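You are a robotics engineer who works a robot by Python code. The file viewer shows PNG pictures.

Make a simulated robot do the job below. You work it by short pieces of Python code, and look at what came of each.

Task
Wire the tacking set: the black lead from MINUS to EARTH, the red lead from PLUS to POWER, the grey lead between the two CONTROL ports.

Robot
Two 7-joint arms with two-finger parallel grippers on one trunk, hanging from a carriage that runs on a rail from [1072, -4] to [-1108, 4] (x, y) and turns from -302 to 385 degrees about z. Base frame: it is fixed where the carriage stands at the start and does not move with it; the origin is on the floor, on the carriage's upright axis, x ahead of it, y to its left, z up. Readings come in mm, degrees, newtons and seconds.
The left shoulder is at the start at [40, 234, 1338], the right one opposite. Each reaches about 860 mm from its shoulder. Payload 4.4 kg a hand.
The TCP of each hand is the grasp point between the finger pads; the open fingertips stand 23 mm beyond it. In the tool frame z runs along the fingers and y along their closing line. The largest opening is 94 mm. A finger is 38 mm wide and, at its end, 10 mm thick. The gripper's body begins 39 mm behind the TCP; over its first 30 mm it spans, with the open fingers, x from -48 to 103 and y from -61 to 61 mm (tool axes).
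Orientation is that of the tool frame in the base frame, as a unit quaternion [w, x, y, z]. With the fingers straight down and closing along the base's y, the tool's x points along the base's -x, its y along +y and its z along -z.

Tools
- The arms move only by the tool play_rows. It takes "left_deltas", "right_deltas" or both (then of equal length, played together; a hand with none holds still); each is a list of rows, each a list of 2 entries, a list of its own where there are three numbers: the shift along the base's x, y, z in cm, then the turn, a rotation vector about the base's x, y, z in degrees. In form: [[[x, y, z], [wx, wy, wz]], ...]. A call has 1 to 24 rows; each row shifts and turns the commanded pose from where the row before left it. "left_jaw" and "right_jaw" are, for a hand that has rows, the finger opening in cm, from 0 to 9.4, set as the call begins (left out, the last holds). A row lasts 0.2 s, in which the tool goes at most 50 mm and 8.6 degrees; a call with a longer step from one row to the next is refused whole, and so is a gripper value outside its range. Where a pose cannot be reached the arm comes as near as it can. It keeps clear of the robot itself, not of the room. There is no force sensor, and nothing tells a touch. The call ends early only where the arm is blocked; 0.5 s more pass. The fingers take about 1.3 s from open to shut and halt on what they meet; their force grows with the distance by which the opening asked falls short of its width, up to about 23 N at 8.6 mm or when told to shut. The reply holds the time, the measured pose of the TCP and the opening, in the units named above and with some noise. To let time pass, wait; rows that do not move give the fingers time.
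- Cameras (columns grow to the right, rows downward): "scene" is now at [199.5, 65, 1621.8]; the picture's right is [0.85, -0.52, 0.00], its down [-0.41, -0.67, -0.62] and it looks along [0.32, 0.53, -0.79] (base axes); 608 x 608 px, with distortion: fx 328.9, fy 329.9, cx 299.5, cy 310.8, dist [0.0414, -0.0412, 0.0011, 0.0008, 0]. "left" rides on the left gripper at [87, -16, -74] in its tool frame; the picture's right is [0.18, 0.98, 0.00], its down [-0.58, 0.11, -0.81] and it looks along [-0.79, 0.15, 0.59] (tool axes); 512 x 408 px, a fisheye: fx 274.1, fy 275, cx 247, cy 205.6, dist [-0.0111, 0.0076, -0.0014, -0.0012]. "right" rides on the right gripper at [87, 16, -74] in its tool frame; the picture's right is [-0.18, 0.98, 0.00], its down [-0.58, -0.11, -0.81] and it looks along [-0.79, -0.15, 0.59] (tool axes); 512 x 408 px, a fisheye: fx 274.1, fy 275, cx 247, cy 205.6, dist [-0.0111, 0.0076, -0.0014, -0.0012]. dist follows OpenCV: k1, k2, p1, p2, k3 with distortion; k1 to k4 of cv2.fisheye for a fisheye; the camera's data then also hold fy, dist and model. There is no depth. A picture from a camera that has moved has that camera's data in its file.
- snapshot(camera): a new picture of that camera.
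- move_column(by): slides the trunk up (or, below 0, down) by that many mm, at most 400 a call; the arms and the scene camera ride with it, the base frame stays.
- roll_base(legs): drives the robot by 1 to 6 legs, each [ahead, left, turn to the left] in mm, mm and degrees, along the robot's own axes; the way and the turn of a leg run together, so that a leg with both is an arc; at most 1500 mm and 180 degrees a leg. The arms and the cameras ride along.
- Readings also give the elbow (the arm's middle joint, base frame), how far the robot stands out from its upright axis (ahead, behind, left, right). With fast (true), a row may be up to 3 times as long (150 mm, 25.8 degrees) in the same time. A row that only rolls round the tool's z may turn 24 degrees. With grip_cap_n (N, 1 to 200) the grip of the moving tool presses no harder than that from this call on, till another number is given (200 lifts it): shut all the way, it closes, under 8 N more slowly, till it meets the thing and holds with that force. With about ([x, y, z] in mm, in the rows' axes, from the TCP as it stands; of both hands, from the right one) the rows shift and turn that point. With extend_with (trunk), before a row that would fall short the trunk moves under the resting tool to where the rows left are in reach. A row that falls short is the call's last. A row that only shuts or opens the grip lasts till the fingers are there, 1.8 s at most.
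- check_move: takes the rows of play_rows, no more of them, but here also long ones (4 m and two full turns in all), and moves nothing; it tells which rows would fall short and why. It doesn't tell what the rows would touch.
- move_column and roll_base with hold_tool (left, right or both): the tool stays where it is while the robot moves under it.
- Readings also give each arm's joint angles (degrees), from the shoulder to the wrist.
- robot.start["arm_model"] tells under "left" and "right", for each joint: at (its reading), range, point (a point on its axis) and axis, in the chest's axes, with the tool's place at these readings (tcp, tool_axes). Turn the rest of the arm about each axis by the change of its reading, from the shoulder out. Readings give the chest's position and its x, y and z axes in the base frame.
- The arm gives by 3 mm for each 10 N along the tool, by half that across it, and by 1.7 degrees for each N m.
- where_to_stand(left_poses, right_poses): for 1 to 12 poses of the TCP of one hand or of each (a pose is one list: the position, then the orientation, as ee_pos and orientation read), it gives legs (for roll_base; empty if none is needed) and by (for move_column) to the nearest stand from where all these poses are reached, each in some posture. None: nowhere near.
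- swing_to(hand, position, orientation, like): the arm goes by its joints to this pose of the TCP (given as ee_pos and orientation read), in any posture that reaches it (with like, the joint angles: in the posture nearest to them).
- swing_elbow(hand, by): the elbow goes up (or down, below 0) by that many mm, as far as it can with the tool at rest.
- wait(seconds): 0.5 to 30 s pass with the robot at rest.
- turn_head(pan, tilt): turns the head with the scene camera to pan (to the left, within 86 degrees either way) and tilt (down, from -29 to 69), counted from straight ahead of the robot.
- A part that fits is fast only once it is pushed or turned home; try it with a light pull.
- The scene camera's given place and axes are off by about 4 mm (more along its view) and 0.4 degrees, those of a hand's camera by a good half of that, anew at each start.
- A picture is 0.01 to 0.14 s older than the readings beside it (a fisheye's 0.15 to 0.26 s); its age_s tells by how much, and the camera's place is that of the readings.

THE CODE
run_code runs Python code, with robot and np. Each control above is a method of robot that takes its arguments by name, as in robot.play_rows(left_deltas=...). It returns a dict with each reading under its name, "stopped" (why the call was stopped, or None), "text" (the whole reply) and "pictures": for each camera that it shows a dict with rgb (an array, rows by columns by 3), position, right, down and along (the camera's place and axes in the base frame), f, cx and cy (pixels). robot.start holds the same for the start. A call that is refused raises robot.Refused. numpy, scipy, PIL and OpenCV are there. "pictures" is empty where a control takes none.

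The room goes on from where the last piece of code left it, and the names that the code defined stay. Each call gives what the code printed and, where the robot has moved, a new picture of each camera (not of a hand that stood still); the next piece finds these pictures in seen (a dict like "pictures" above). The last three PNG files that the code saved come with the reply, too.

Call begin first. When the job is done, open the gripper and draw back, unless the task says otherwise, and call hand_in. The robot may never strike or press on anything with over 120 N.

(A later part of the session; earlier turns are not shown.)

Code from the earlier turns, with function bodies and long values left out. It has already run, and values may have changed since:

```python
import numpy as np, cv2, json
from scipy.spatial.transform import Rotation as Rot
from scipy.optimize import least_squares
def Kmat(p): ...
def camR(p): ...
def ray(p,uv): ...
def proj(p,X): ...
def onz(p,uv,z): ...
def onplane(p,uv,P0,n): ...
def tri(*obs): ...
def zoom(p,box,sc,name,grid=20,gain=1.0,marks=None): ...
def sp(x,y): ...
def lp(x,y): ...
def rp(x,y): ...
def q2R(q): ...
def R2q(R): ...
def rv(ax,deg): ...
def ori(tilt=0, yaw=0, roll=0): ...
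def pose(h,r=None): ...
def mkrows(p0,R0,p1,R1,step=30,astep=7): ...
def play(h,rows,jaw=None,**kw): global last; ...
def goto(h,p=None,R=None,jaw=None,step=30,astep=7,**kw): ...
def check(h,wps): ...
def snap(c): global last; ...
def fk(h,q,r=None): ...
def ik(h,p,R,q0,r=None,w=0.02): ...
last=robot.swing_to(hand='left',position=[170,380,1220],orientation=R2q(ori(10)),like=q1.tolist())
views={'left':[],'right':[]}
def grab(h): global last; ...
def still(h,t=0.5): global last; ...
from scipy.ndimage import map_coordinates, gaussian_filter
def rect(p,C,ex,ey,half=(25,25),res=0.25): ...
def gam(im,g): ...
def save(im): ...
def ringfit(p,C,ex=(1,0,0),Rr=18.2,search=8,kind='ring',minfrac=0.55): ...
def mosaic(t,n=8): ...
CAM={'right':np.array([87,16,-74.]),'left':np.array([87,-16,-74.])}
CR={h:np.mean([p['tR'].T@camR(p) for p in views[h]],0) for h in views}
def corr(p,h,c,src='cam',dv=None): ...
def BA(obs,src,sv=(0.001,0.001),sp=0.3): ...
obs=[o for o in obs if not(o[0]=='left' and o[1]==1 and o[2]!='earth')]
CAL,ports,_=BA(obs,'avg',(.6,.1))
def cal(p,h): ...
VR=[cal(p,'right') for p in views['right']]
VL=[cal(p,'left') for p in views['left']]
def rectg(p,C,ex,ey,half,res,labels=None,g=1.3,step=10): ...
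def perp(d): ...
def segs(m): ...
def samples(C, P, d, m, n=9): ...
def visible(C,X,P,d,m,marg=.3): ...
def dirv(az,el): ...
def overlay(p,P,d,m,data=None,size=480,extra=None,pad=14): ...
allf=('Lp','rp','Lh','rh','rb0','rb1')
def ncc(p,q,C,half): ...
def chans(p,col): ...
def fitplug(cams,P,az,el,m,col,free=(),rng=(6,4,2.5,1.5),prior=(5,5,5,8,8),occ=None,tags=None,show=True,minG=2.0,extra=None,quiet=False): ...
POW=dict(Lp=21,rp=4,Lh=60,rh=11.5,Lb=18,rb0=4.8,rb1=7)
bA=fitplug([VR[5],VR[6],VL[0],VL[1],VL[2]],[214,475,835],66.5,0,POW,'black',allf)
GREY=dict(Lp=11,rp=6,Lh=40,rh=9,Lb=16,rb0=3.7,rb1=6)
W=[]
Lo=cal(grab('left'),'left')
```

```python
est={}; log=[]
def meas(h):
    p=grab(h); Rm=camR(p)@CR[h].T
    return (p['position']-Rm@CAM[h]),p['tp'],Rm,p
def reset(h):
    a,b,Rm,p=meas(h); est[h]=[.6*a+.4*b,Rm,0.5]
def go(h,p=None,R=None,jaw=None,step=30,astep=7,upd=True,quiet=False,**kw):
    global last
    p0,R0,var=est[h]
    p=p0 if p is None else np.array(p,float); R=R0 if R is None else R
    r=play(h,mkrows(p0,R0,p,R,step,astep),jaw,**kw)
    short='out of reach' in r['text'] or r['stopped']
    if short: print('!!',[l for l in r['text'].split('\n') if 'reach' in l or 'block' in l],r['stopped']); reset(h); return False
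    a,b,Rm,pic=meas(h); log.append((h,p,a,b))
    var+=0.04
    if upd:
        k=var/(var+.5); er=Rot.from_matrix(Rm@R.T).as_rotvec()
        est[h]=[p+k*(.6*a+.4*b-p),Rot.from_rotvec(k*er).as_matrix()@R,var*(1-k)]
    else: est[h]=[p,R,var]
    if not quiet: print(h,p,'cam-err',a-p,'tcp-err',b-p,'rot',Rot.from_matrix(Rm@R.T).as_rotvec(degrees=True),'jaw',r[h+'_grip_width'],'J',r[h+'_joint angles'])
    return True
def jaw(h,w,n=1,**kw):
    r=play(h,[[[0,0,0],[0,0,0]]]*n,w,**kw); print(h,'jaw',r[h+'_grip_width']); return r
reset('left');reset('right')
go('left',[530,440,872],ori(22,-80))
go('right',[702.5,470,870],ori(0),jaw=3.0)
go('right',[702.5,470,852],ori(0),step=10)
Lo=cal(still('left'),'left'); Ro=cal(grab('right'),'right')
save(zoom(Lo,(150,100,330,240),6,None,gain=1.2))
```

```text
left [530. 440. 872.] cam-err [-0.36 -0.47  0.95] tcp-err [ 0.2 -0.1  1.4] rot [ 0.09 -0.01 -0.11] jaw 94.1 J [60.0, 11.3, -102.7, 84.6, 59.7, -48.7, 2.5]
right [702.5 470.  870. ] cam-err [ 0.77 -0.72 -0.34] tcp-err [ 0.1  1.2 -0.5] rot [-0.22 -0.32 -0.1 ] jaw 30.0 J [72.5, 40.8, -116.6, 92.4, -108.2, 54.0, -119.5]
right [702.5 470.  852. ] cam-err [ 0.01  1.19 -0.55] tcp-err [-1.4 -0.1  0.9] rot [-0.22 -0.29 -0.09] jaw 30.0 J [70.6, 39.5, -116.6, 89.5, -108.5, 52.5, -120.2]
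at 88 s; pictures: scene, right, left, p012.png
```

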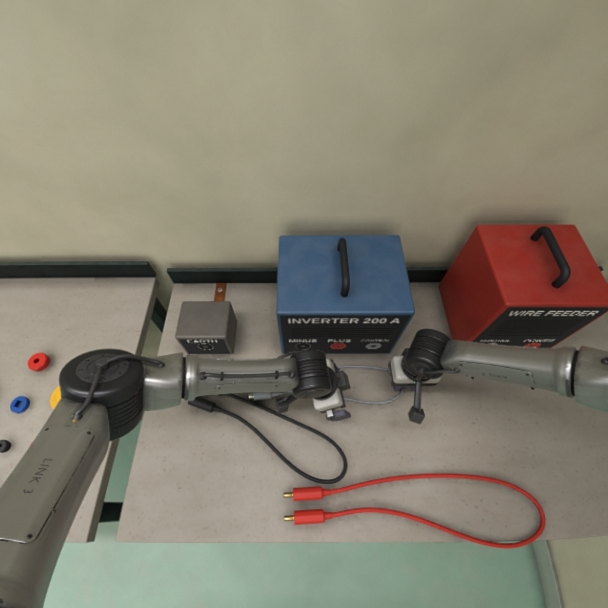

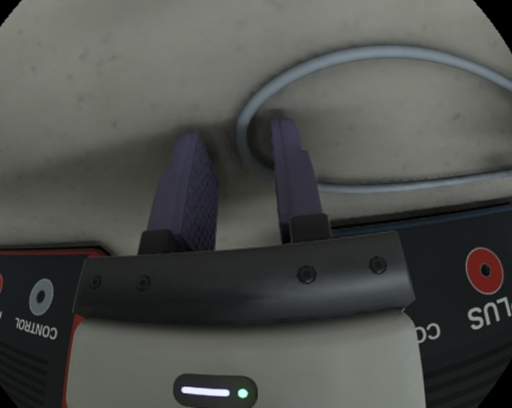

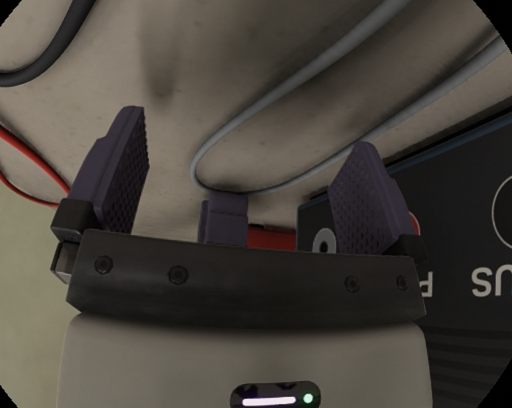

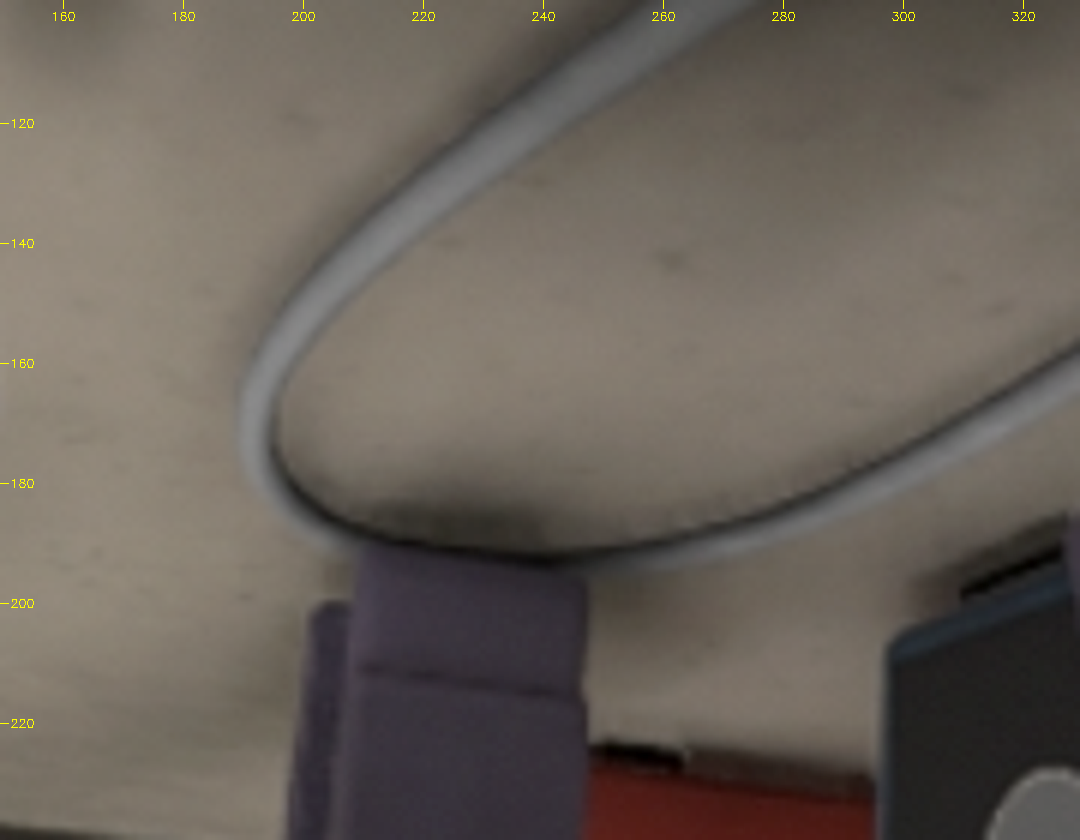

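```python
for uv in [(209,190.5),(228,192.5),(247,195.5)]:
    print([onplane(Lo,uv,[x,0,0],[1,0,0]) for x in (680,683,687.5)])
print(onplane(Lo,(205,199.8),[717.5,0,0],[1,0,0]))
print(onz(Lo,(228,187),820))
print('tip corners in own cam',proj(Ro,[[702.5+15,470-19,829],[702.5-15,470-19,829],[702.5+15,470+19,829],[702.5-15,470+19,829]]))
save(zoom(Ro,(160,100,330,210),7,None,gain=1.3,marks=proj(Ro,[[702.5+sx,470+sy,829] for sx in (-15,15) for sy in np.linspace(-19,19,7)])))
```

```text
[array([680.  , 450.37, 830.29]), array([683.  , 450.93, 829.36]), array([687.5 , 451.76, 827.97])]
[array([680.  , 469.63, 829.13]), array([683.  , 470.41, 828.19]), array([687.5 , 471.58, 826.77])]
[array([680.  , 489.68, 828.93]), array([683.  , 490.7 , 827.99]), array([687.5 , 492.23, 826.57])]
[717.5  453.94 830.  ]
[690.34 471.79 820.  ]
tip corners in own cam [[199.39 125.7 ]
 [266.96 114.9 ]
 [220.9  181.37]
 [276.69 174.52]]
at 88 s; pictures: p013.png
```

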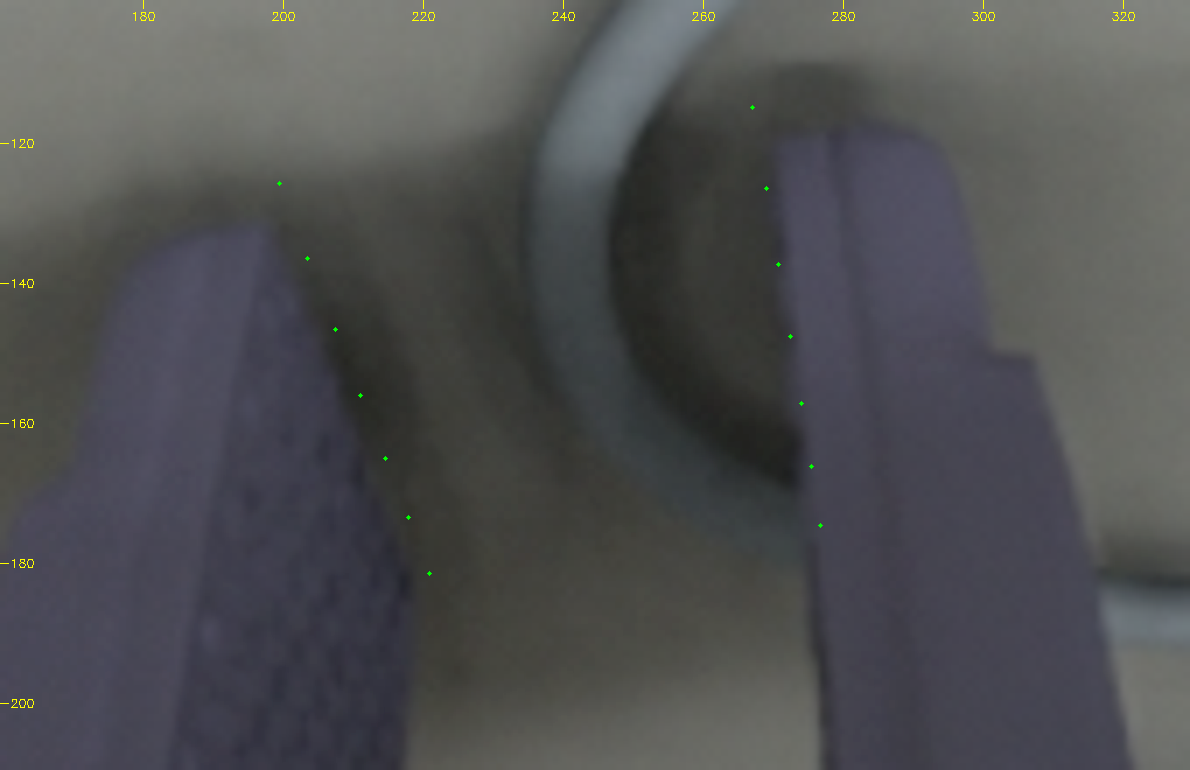

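```python
go('right',[701,470,843.8],ori(0),step=5)
jaw('right',0,grip_cap_n=12)
go('right',[701,470,855],ori(0),step=6)
go('left',[450,420,1000],ori(10,-50))
```

```text
right [701.  470.  843.8] cam-err [ 0.11 -0.55 -1.14] tcp-err [ 0.  -0.1 -0.9] rot [-0.27 -0.26  0.02] jaw 30.0 J [69.7, 38.9, -116.7, 88.4, -108.8, 51.8, -120.2]
right jaw 5.8
right [701. 470. 855.] cam-err [ 0.55  1.08 -0.43] tcp-err [-1.5  2.  -0.4] rot [-0.16  0.29 -0.01] jaw 5.8 J [70.8, 39.9, -116.3, 90.1, -108.2, 52.5, -120.5]
left [ 450.  420. 1000.] cam-err [-1.05 -0.17 -0.06] tcp-err [-1.3 -0.7 -0.4] rot [-0.15 -0.18  0.17] jaw 94.1 J [69.8, 22.2, -96.8, 110.0, 60.8, -75.6, 41.9]
at 93 s; pictures: scene, right, left
```

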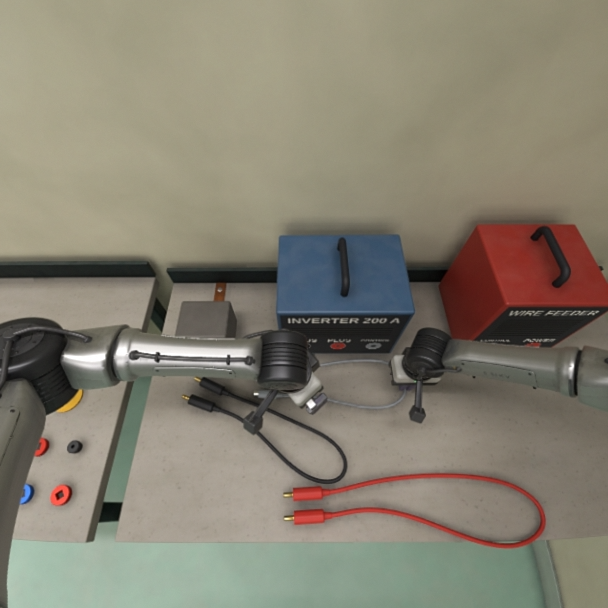

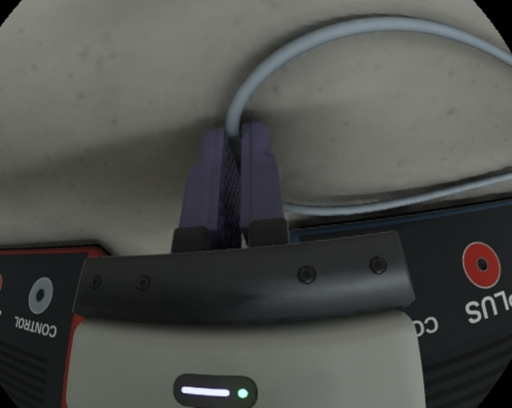

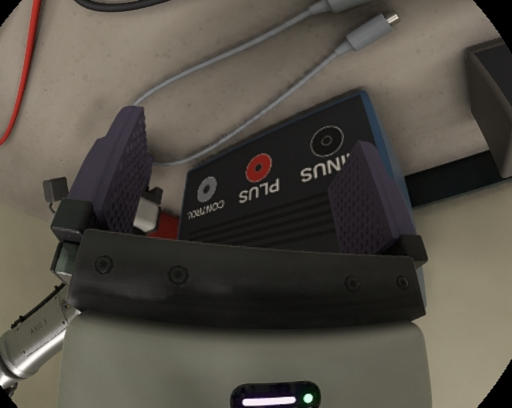

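```python
check('right',[([830,450,855],ori(0)),([970,445,855],ori(0))])
go('right',[840,450,855],ori(0),step=15)
print(last['right_elbow'])
```

```text
every row is in reach
right [840. 450. 855.] cam-err [-0.31  1.07  0.64] tcp-err [-0.3  0.5  1.5] rot [-0.02  0.12 -0.03] jaw 5.8 J [71.1, 54.4, -118.0, 88.8, -103.8, 47.1, -137.7]
[976.5, 259.7, 1243.8]
at 96 s; pictures: scene, right
```

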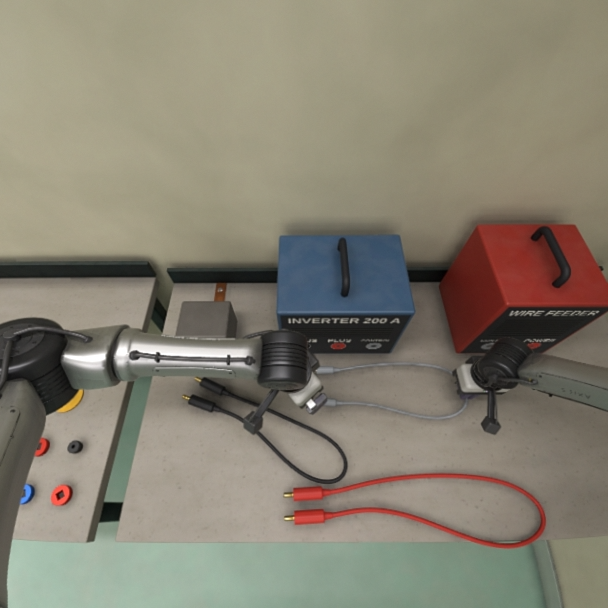

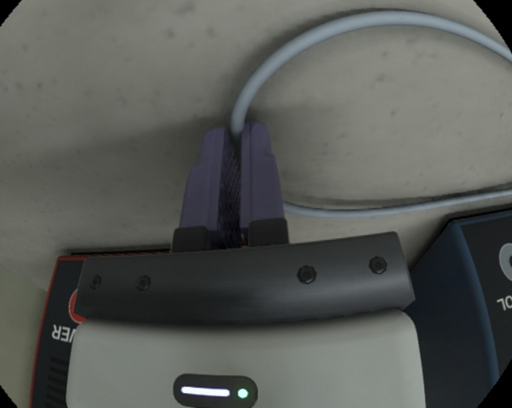

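```python
go('left',[300,420,1000],ori(10,-50))
go('right',[980,440,855],ori(0),step=15)
print(last['right_elbow'])
```

```text
left [ 300.  420. 1000.] cam-err [-0.07 -1.1  -1.22] tcp-err [-0.1 -1.  -1. ] rot [-0.09 -0.33 -0.08] jaw 94.1 J [70.1, 45.2, -98.0, 119.6, 61.7, -69.2, 29.5]
right [980. 440. 855.] cam-err [-0.45  1.36 -0.65] tcp-err [0.3 1.6 0.5] rot [-0.    0.16  0.23] jaw 5.8 J [68.3, 62.4, -115.8, 75.0, -88.6, 43.8, -166.0]
[1004.6, 214.3, 1253.0]
at 100 s; pictures: scene, right, left
```

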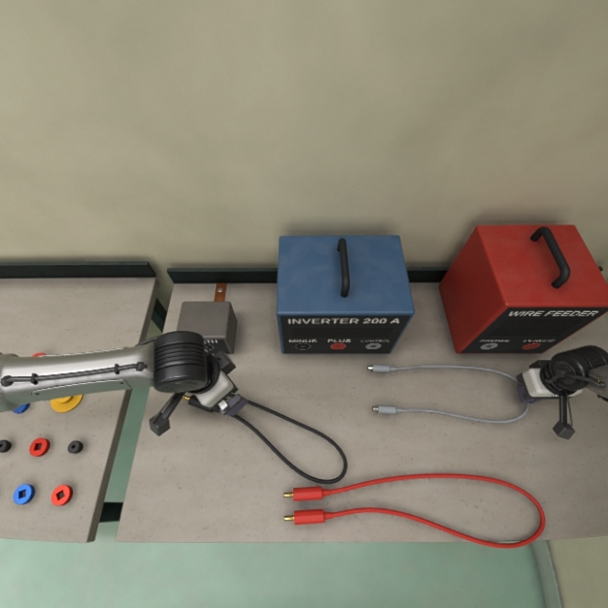

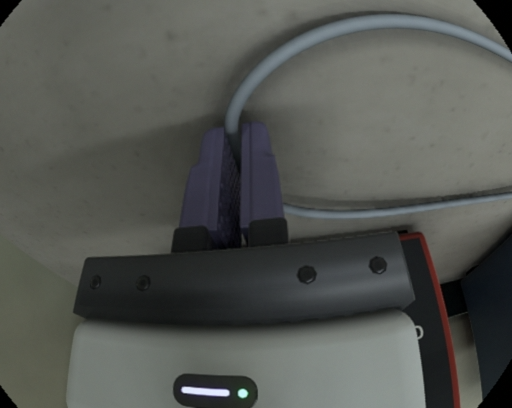

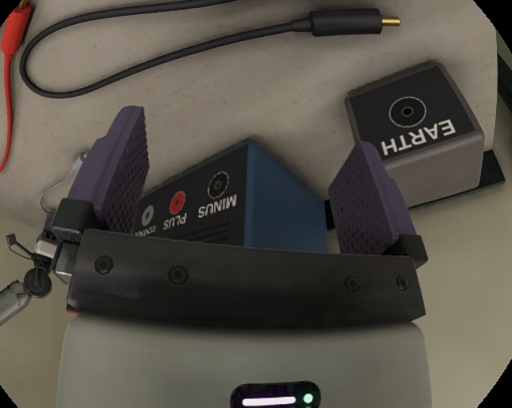

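```python
check('right',[([1030,420,855],ori(0))])
ok=go('right',[1030,420,855],ori(0),step=15)
if ok:
    go('right',[1030,420,845.5],ori(0),step=5)
    jaw('right',2.5)
    go('right',[1025,420,900],ori(0),step=15)
```

```text
right hand would fall short: row 1 (row 1: joint 7 at its end (1 is at the shoulder); short by 10.0 mm and 0.0 degrees; another posture of the arm reaches the last pose; with extend_with the robot looks for a place from which the rows are in reach)
!! ['right hand out of reach, approached as far as the arm can: row 4 (row 4: joint 7 at its end (1 is at the shoulder); short by 9.0 mm and 0.0 degrees)'] None
at 101 s; pictures: scene, right
```

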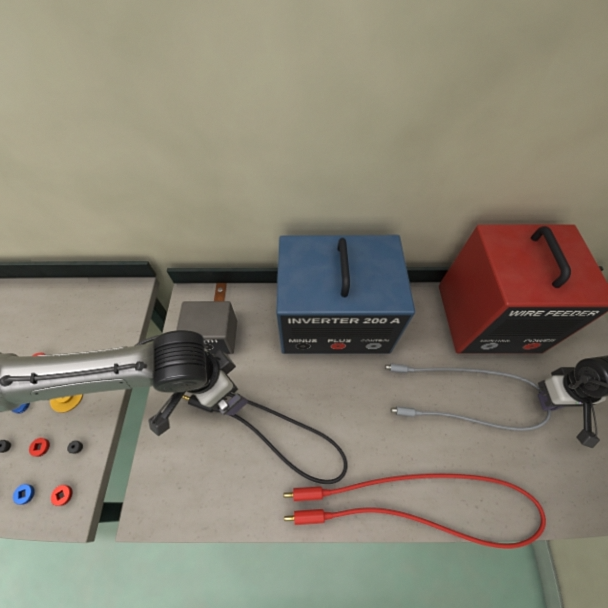

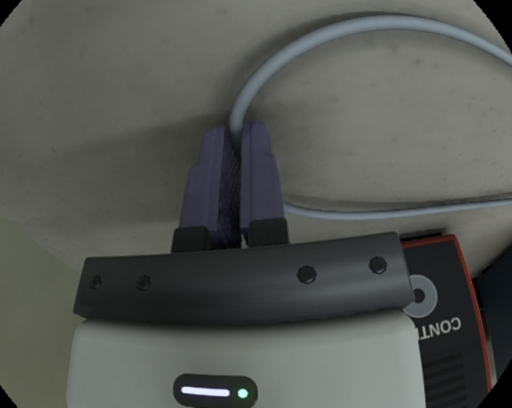

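```python
print(est['right'])
p=est['right'][0].copy()
go('right',[p[0]-4,p[1],p[2]],ori(0,-3),step=15)
p=est['right'][0].copy()
go('right',[p[0],p[1],847],ori(0,-3),step=5)
jaw('right',2.5)
go('right',[p[0],p[1],900],ori(0,-5),step=15)
```

```text
[array([1021.04,  423.64,  855.92]), array([[-0.01, -1.  ,  0.01],
       [-1.  ,  0.01,  0.  ],
       [-0.  , -0.01, -1.  ]]), 0.5]
right [1017.04  423.64  855.92] cam-err [-0.5   0.29  0.16] tcp-err [-0.44 -0.84  1.38] rot [ 0.07  0.07 -0.  ] jaw 5.7 J [63.2, 66.2, -108.9, 72.9, -87.9, 45.2, -169.6]
right [1016.8   423.56  847.  ] cam-err [-0.45 -0.19  1.09] tcp-err [-0.9   1.14  0.4 ] rot [0.08 0.08 0.05] jaw 5.7 J [62.1, 65.2, -108.8, 71.5, -87.2, 44.4, -170.3]
right jaw 24.7
right [1016.8   423.56  900.  ] cam-err [ 1.03 -0.05 -0.07] tcp-err [ 1.2  -0.56  1.2 ] rot [ 0.21 -0.04  0.17] jaw 24.5 J [67.5, 70.9, -107.5, 79.7, -91.0, 50.4, -165.2]
at 104 s; pictures: scene, right
```

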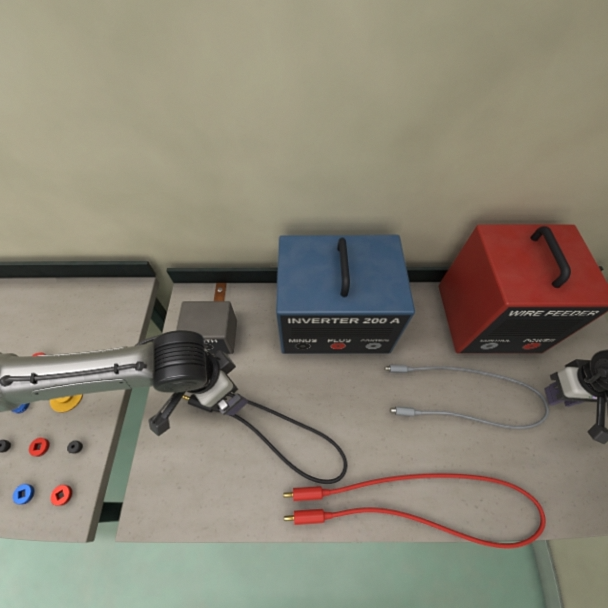

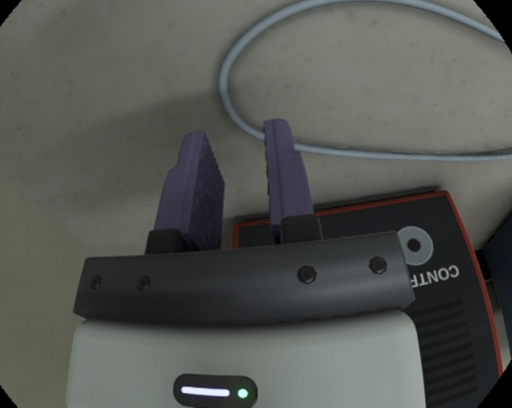

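```python
n0=len(views['right'])
for p,R in [([970,440,925],ori(15,-15)),([930,460,915],ori(18,-25)),([950,430,920],ori(15,10)),([860,450,920],ori(15,-40))]:
    go('right',p,R,jaw=9.4); views['right'].append(still('right'))
save(mosaic([rectg(cal(p,'right'),[950,548,880],[1,0,0],[0,0,-1],(120,50),.4) for p in views['right'][n0:]],2))
```

```text
right [970. 440. 925.] cam-err [ 0.07  0.71 -0.77] tcp-err [0.3 1.  1.3] rot [0.07 0.03 0.16] jaw 94.1 J [68.3, 74.4, -106.4, 94.7, -114.6, 42.7, -131.6]
right [930. 460. 915.] cam-err [ 1.76 -0.47  1.  ] tcp-err [0.8 0.2 0.6] rot [ 0.06 -0.1   0.03] jaw 94.1 J [65.9, 69.3, -104.4, 96.6, -126.3, 47.1, -108.7]
right [950. 430. 920.] cam-err [ 0.89  0.08 -0.81] tcp-err [ 0.2  0.2 -0.3] rot [-0.02 -0.38  0.2 ] jaw 94.1 J [68.0, 75.0, -107.6, 96.1, -108.7, 38.3, -159.6]
right [860. 450. 920.] cam-err [ 0.05 -0.04 -0.07] tcp-err [-0.8  0.9  1.2] rot [-0.1  -0.08 -0.16] jaw 94.1 J [63.6, 64.1, -100.6, 103.0, -128.6, 60.1, -85.7]
at 112 s; pictures: scene, right, p014.png
```

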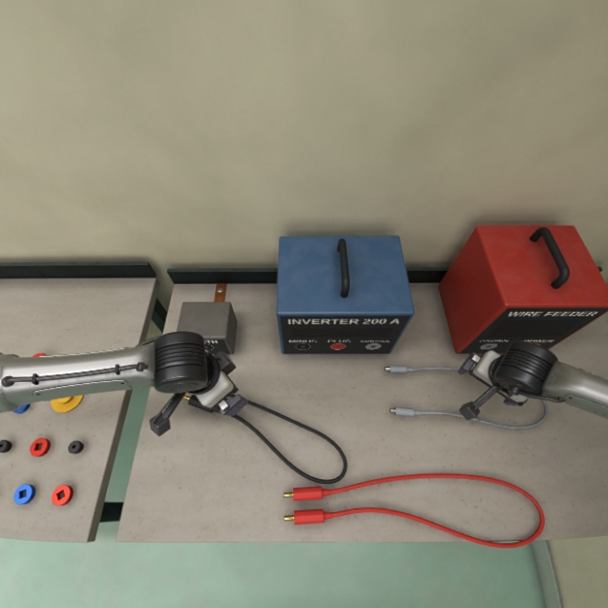

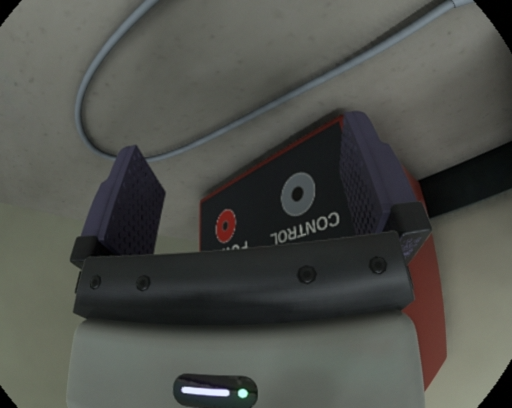

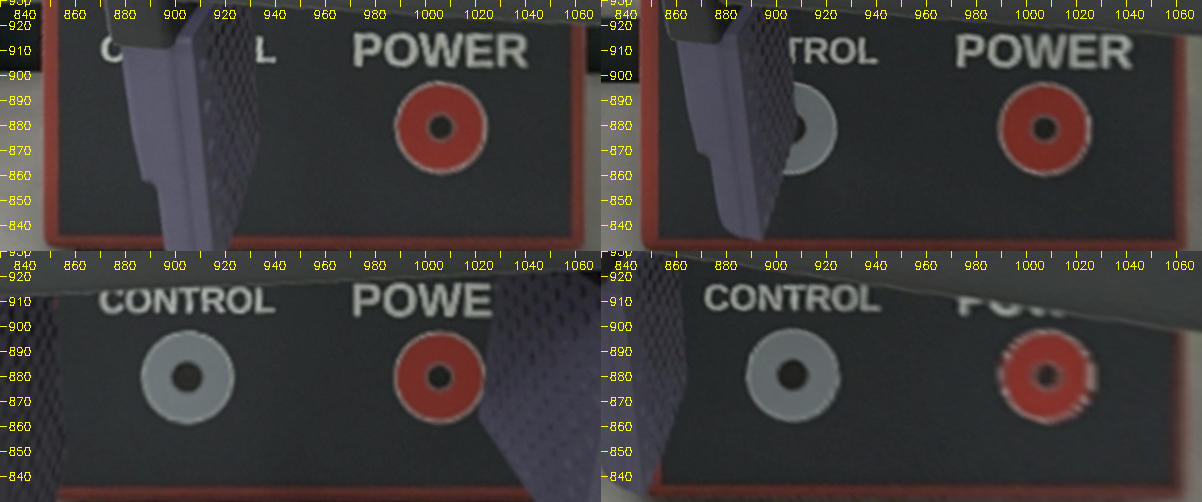

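```python
ports['ctl2']=np.array([905,547.5,880.]); ports['power']=np.array([1005.5,547.5,880.])
for i in range(n0,len(views['right'])):
    p=cal(views['right'][i],'right')
    for n in ('ctl2','power'):
        o=ringfit(p,ports[n],search=4)
        if o: obs.append(('right',i,n,o['uv'],o['frac'])); print(i,n,o['P'],o['frac'])
CAL,ports,_=BA(obs,'avg',(.6,.1))
POW=dict(Lp=19,rp=4,Lh=58,rh=11.3,Lb=19,rb0=4.8,rb1=7)
def grasp_pose(P,az,s,tilt,clear=1.5):
    d=dirv(az,0); t=np.radians(tilt)
    return np.array([P[0]-s*d[0],P[1]-s*d[1],820+clear+23*np.cos(t)+19*np.sin(t)]),ori(tilt,az)
gp,gR=grasp_pose(bA[0],65.4,47,12); print(gp)
check('right',[([600,420,960],ori(12,20)),(gp+[0,0,70],gR),(gp,gR)])
check('left',[([30,380,1050],ori(10,-50))])
```

```text
7 power [1006.02  547.5   879.44] 1.0
8 power [1006.93  547.5   878.83] 1.0
9 ctl2 [904.97 547.5  879.89] 1.0
9 power [1005.54  547.5   879.89] 1.0
10 ctl2 [906.11 547.5  880.8 ] 1.0
10 power [1007.44  547.5   880.45] 0.9166666666666666
avg cost 12.1 rms [0.09 0.07]
 R [0.28 2.03 0.38 0.02 0.08 0.09] [0.75 0.78 0.87 0.15 0.13 0.09] 
 L [-2.03 -1.49  1.9  -0.04  0.21 -0.03] [0.83 0.8  0.9  0.16 0.13 0.11]
{'ctl': array([630.85, 547.3 , 880.13]), 'ctl2': array([905.47, 546.22, 880.48]), 'earth': array([225.41, 548.37, 880.22]), 'minus': array([460.4 , 547.54, 880.39]), 'plus': array([545.46, 547.12, 880.44]), 'power': array([1005.25,  545.45,  880.53])} [1.04 1.16 1.02]
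[257.1  459.75 847.95]
right hand would fall short: row 2, 3 (row 2: the arm would meet the other arm; short by 106.0 mm and 14.0 degrees; the last pose is in reach with the trunk moved by -400.0 mm; with extend_with the robot looks for a place from which the rows are in reach)
every row is in reach
at 112 s; pictures: scene
```

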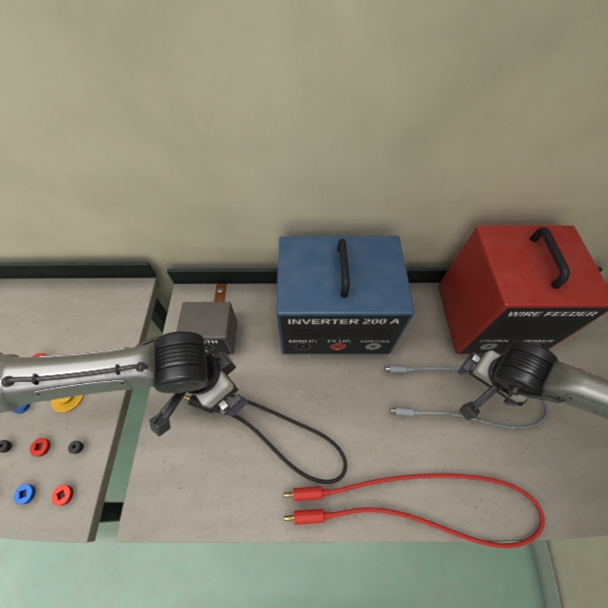

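```python
go('left',[40,380,1050],ori(10,-50))
check('right',[([600,420,960],ori(12,20)),(gp+[0,0,70],gR),(gp,gR)])
go('right',[600,420,960],ori(12,20),jaw=3.0)
go('right',gp+[0,0,70],gR)
A1=cal(still('right'),'right'); A0=cal(grab('left'),'left')
go('right',gp+[0,0,32],gR,step=15)
A2=cal(still('right'),'right')
def fingerocc(h):
    # True where the sight line is not blocked by the fingers / body of hand h
    tp,tR=est[h][0].copy(),est[h][1].copy(); w=last[h+'_grip_width']/2
    def f(p,X):
        t=np.linspace(.012,1,160); Q=X[:,None]+(p['position']-X)[:,None]*t[None,:,None]; Q=(Q-tp)@tR
        fin=(np.abs(Q[...,0])<21)&(np.abs(Q[...,1])>w-1.5)&(np.abs(Q[...,1])<w+np.where(Q[...,2]>3,12,17))&(Q[...,2]<25)&(Q[...,2]>-45)
        return ~fin.any(1)
    return f
bA=fitplug([A1,A2],[214.4,479.3,831],65.4,0,POW,'black',prior=(5,5,.3,8,.3),rng=(4,2.5,1.5),occ=fingerocc('right'))
```

```text
left [  40.  380. 1050.] cam-err [0.6  0.57 0.05] tcp-err [ 0.7 -0.2  0. ] rot [-0.09 -0.38  0.06] jaw 94.1 J [71.3, 84.5, -93.7, 121.3, 78.8, -62.1, -11.6]
every row is in reach
right [600. 420. 960.] cam-err [ 0.67 -0.91 -1.72] tcp-err [ 0.   0.6 -0.5] rot [-0.06 -0.05  0.14] jaw 49.4 J [71.2, 41.0, -106.6, 116.7, -128.4, 66.5, -114.2]
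right [257.1  459.75 917.95] cam-err [-0.02 -1.64 -0.54] tcp-err [-0.5  -0.65 -0.65] rot [ 0.06 -0.31  0.01] jaw 29.7 J [68.1, -11.6, -106.9, 64.1, -108.9, 59.1, -162.5]
right [257.1  459.75 879.95] cam-err [ 0.05 -0.75 -0.62] tcp-err [-0.8   0.45 -0.05] rot [ 0.03  0.33 -0.06] jaw 29.7 J [64.1, -13.2, -108.3, 57.7, -109.5, 55.4, -165.8]
P [213.21 479.97 831.97] az 64.7 el -0.1 tip [196.03 488.07 831.93] {} sd [0.32 0.21 0.25 0.12 0.26] n [35, 33] cost/n 1.04
at 122 s; pictures: scene, right, left, p015.png
```

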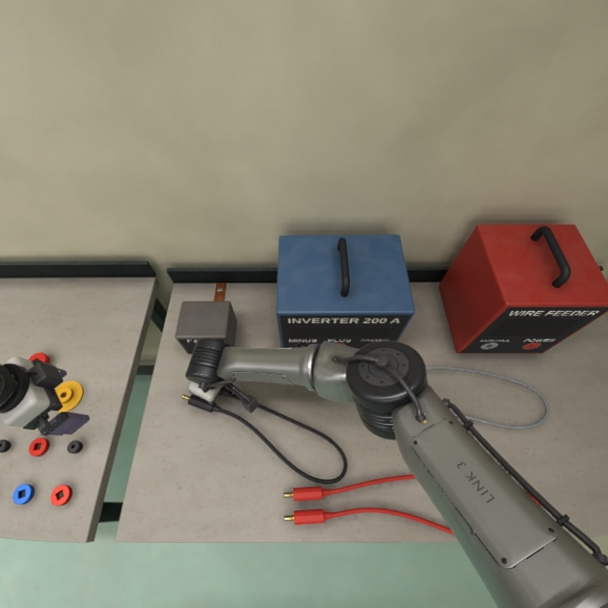

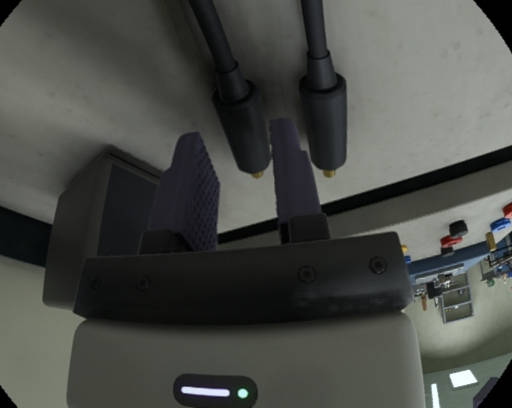

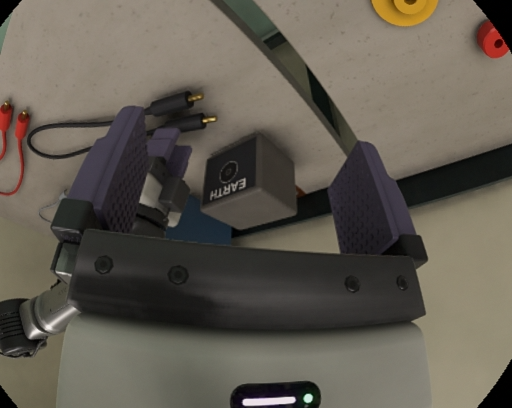

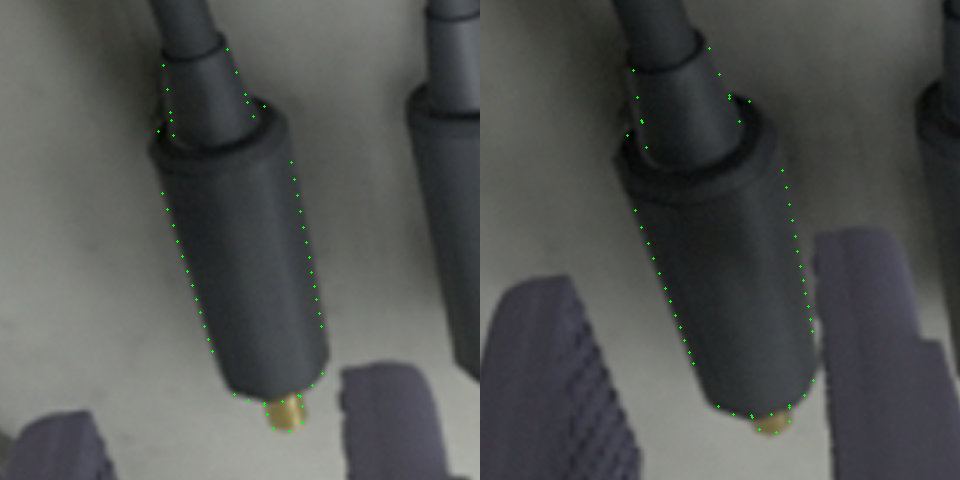

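```python
gp,gR=grasp_pose([213.8,479.7,831],65,47,12)
go('right',gp,gR,step=8)
G0=cal(still('right'),'right')
jaw('right',0,grip_cap_n=200)
G1=cal(still('right'),'right')
go('right',gp+[0,0,25],gR,step=8)
G2=cal(still('right'),'right')
save(np.hstack([zoom(p,(160,60,340,240),3,None,gain=1.5) for p in (G0,G1,G2)]))
```

```text
right [256.4  459.84 847.95] cam-err [-0.13 -1.25 -1.53] tcp-err [0.5  0.06 0.25] rot [-0.02  0.16 -0.23] jaw 29.7 J [60.5, -15.4, -109.3, 50.9, -109.5, 52.7, -168.9]
right jaw 22.6
right [256.4  459.84 872.95] cam-err [-0.77 -1.56 -0.26] tcp-err [-0.3  -0.14  0.85] rot [-0.04  0.22 -0.24] jaw 22.6 J [63.5, -13.7, -108.7, 56.5, -109.5, 54.8, -165.7]
at 126 s; pictures: scene, right, p016.png
```

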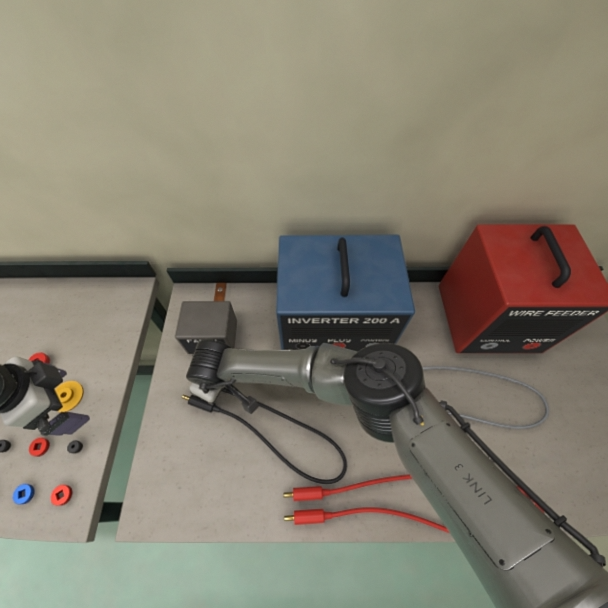

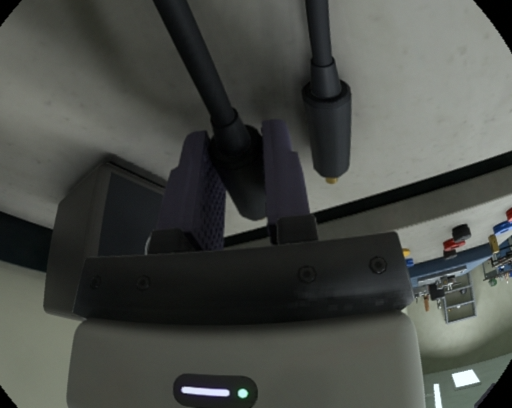

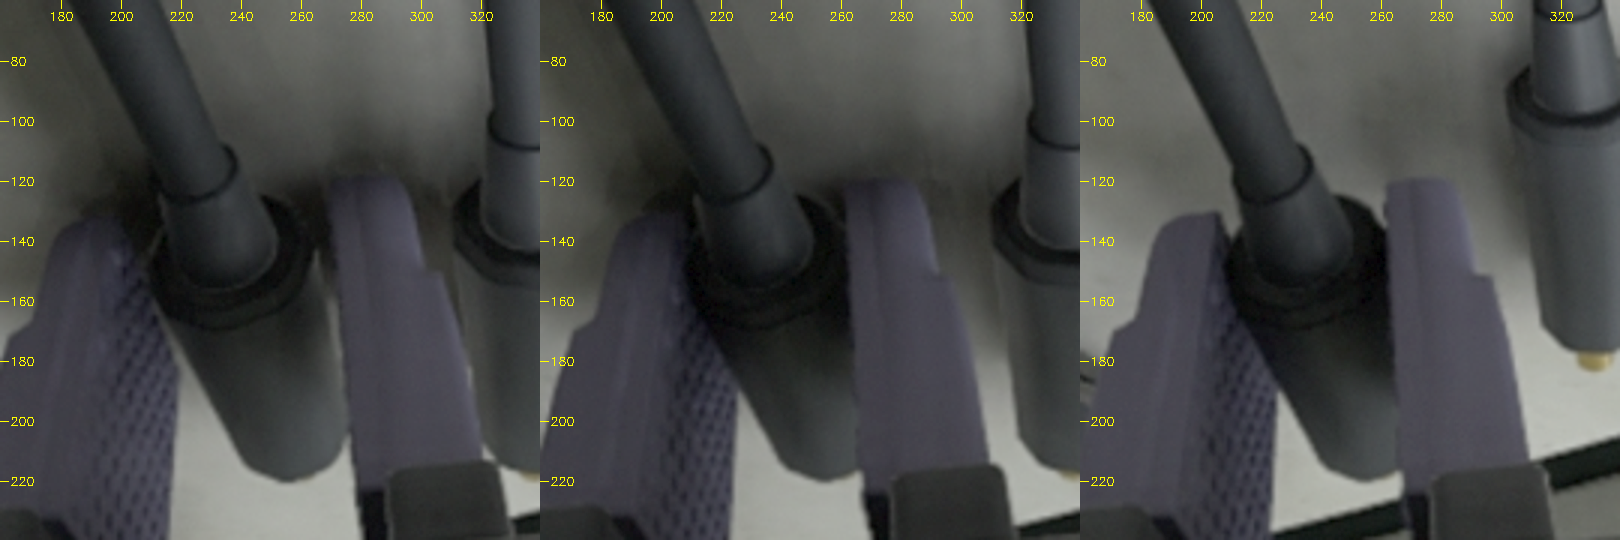

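```python
go('right',[280,455,905],ori(12,50),step=12,astep=4)
go('right',[460.4,460,897.5],ori(12,0),step=15,astep=4)
check('left',[([200,420,980],ori(15,-70)),([320,455,895],ori(22,-65))])
```

```text
right [280. 455. 905.] cam-err [0.01 1.25 0.11] tcp-err [-0.8  1.4  0. ] rot [-0.12  0.14 -0.1 ] jaw 22.6 J [67.4, -8.7, -108.1, 68.5, -114.3, 59.4, -143.0]
right [460.4 460.  897.5] cam-err [-0.18 -0.28 -0.28] tcp-err [-0.5  1.1  0.8] rot [-0.07  0.19  0.4 ] jaw 22.6 J [65.7, 15.7, -105.4, 92.6, -128.4, 69.7, -91.8]
every row is in reach
at 131 s; pictures: scene, right
```

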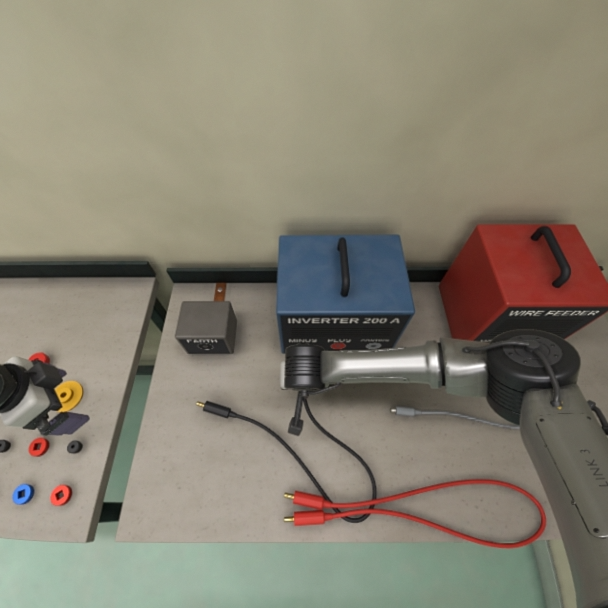

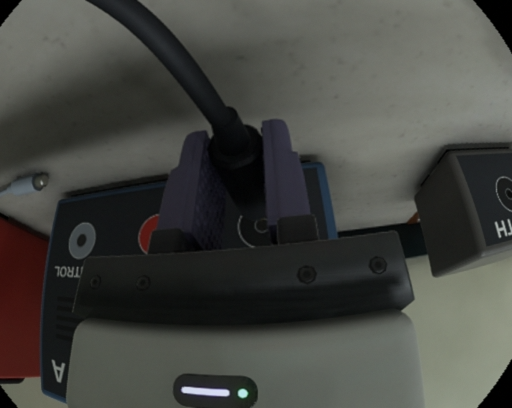

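```python
go('left',[200,420,980],ori(15,-70))
go('left',[325,460,895],ori(22,-65))
Lo=cal(still('left'),'left'); Ro=cal(grab('right'),'right')
save(np.hstack([zoom(Lo,(170,120,320,250),5,None,gain=1.6),zoom(Ro,(170,120,320,250),5,None,gain=1.8)]))
```

```text
left [200. 420. 980.] cam-err [-1.31 -0.51  0.42] tcp-err [-1.6  1.2  0.2] rot [ 0.11  0.14 -0.02] jaw 94.1 J [69.7, 60.4, -100.6, 117.1, 69.4, -55.4, -9.1]
left [325. 460. 895.] cam-err [-0.46 -0.8   0.45] tcp-err [-0.3  0.4 -0.6] rot [ 0.12 -0.03  0.14] jaw 94.1 J [59.8, 39.9, -98.7, 101.4, 57.5, -46.6, 5.8]
at 134 s; pictures: scene, left, p017.png
```

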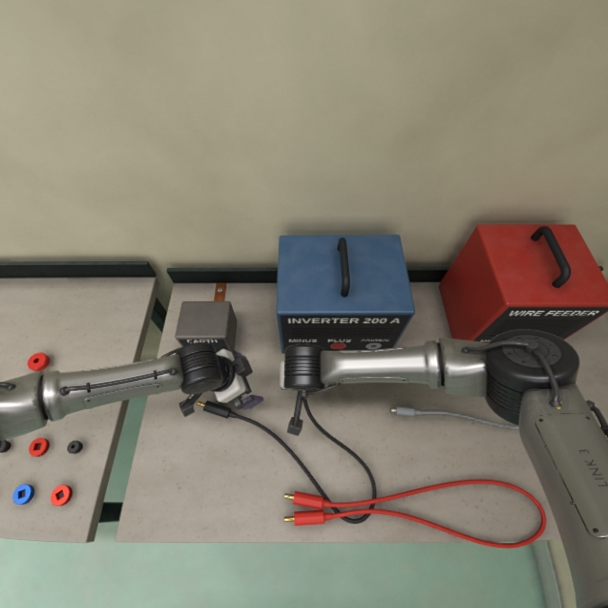

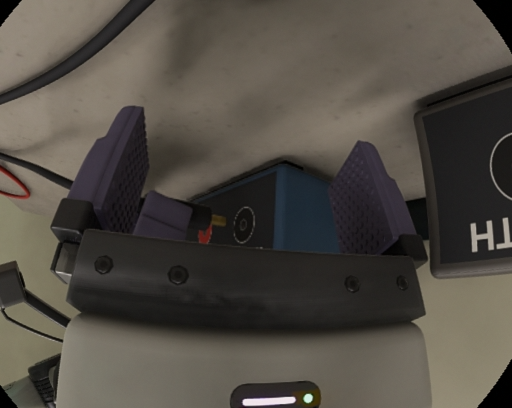

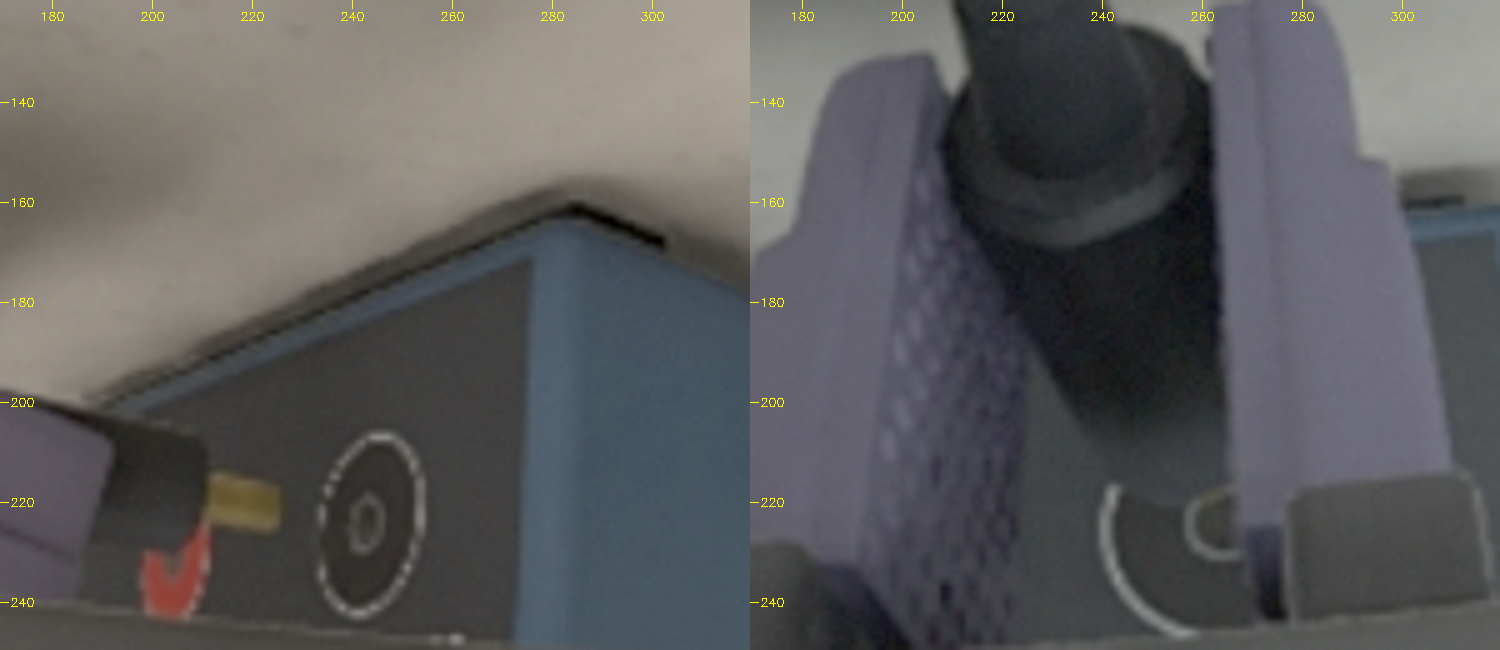

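```python
def circ(C,r,n=24): 
    t=np.linspace(0,2*np.pi,n,endpoint=False); return np.array(C)+r*np.c_[np.cos(t),0*t,np.sin(t)]
def ringlock(p,C,occ=None,plug=None,Rr=17.6,inner=None,quiet=False):
    # shift the camera so that the thin white rim fits the port C; returns shifted camera
    g=gaussian_filter(255*(p['rgb'].astype(float).min(2)/255)**.7,.5)
    t=np.linspace(0,2*np.pi,90,endpoint=False); U=np.c_[np.cos(t),0*t,np.sin(t)]
    ok=np.ones(90,bool)
    for rr in (Rr-1.5,Rr+2):
        if occ: ok&=occ(p,C+rr*U)
        if plug is not None: ok&=visible(p['position'],C+rr*U+[0,-.1,0],*plug,marg=-1.5)
    def val(c,r):
        uv=proj(p,(c+np.array(r).reshape(-1,1,1)*U).reshape(-1,3)); return map_coordinates(g,[uv[:,1],uv[:,0]],order=1).reshape(-1,90)
    c=np.array(C,float); 
    for w in (4,2,1.5):
        rs=Rr+np.arange(-w-1.5,w+1.51,.1); V=val(c,rs)
        if inner=='disc':  # bright disc: outer step edge
            Sg=V[10:-20]-V[20:-10]; off=-0.6
        else: Sg=V[15:-15]-np.maximum(V[:-30],V[30:]); off=0
        rr=rs[15:-15]+off; k=Sg.argmax(0); good=ok&(Sg.max(0)>4)&(k>0)&(k<len(rr)-1)
        if good.sum()<10: print('ring not seen',good.sum()); return p
        Q=(c+rr[k][:,None]*U)[good]
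        o=least_squares(lambda a:np.r_[(np.linalg.norm(Q-[a[0],C[1],a[1]],axis=1)-a[2]),(a[2]-Rr)*2],[c[0],c[2],Rr],loss='cauchy',f_scale=.3)
        c=np.array([o.x[0],C[1],o.x[1]])
    d=c-p['position']; d/=np.linalg.norm(d); sh=np.array(C)-c; sh-=d*(sh@d)
    q=dict(p); q['position']=p['position']+sh
    if not quiet: print('ring at',c-C,'r %.2f n %d rms %.2f'%(o.x[2],good.sum(),np.median(np.abs(o.fun))),'shift',sh)
    return q
def side(p,C,plug=None,g=1.7,res=.12,half=(45,22),off=-28):
    C=np.array(C,float); c=C+[0,off,0]
    im=gam(rect(p,c,[0,1,0],[0,0,-1],half,res),g).copy()
    def px(y,z): return (int(round((y-c[1]+half[0])/res)),int(round((c[2]-z+half[1])/res)))
    for y in np.arange(-80,1,5):
        for z in (-11.3,-4,0,4,11.3): cv2.circle(im,px(C[1]+y,C[2]+z),1,(0,255,255) if y%10 else (255,255,0),-1)
    return im
print(ringlock(VL[4],ports['minus']) is None, ringlock(VR[0],ports['plus']) is None, ringlock(VR[4],ports['ctl'],inner='disc') is None)
C=ports['minus']; tp=est['right'][0]; Pe=tp+[0,47,-17]; plug=(Pe,dirv(0,0),POW); fo=fingerocc('right')
Lk=ringlock(Lo,C,fo,plug); Rk=ringlock(Ro,C,fo,plug)
f=fitplug([Lk,Rk],Pe,0,0,POW,'black',prior=(1,2,2,1,3),rng=(3,2,1.5),occ=fo,extra=np.vstack([circ(C,17.6),circ(C,5,12)]),minG=1.5)
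save(side(Lk,C))
```

```text
ring at [-1.02  0.   -0.13] r 17.72 n 90 rms 0.09 shift [0.92 0.3  0.02]
ring at [-0.68  0.   -0.2 ] r 17.52 n 90 rms 0.03 shift [ 0.64 -0.13  0.25]
ring at [-0.02  0.   -0.18] r 17.91 n 89 rms 0.20 shift [0.05 0.06 0.16]
False False False
ring at [ 0.26  0.   -0.37] r 17.95 n 81 rms 0.14 shift [-0.03  0.15  0.32]
ring at [ 0.3   0.   -0.34] r 17.59 n 24 rms 0.02 shift [-0.29  0.14  0.29]
P [460.4  506.13 881.79] az 0.1 el -0.1 tip [460.38 525.13 881.74] {} sd [0.21 0.2  0.17 0.19 0.31] n [27, 17] cost/n 0.60
at 134 s; pictures: p018.png, p019.png
```

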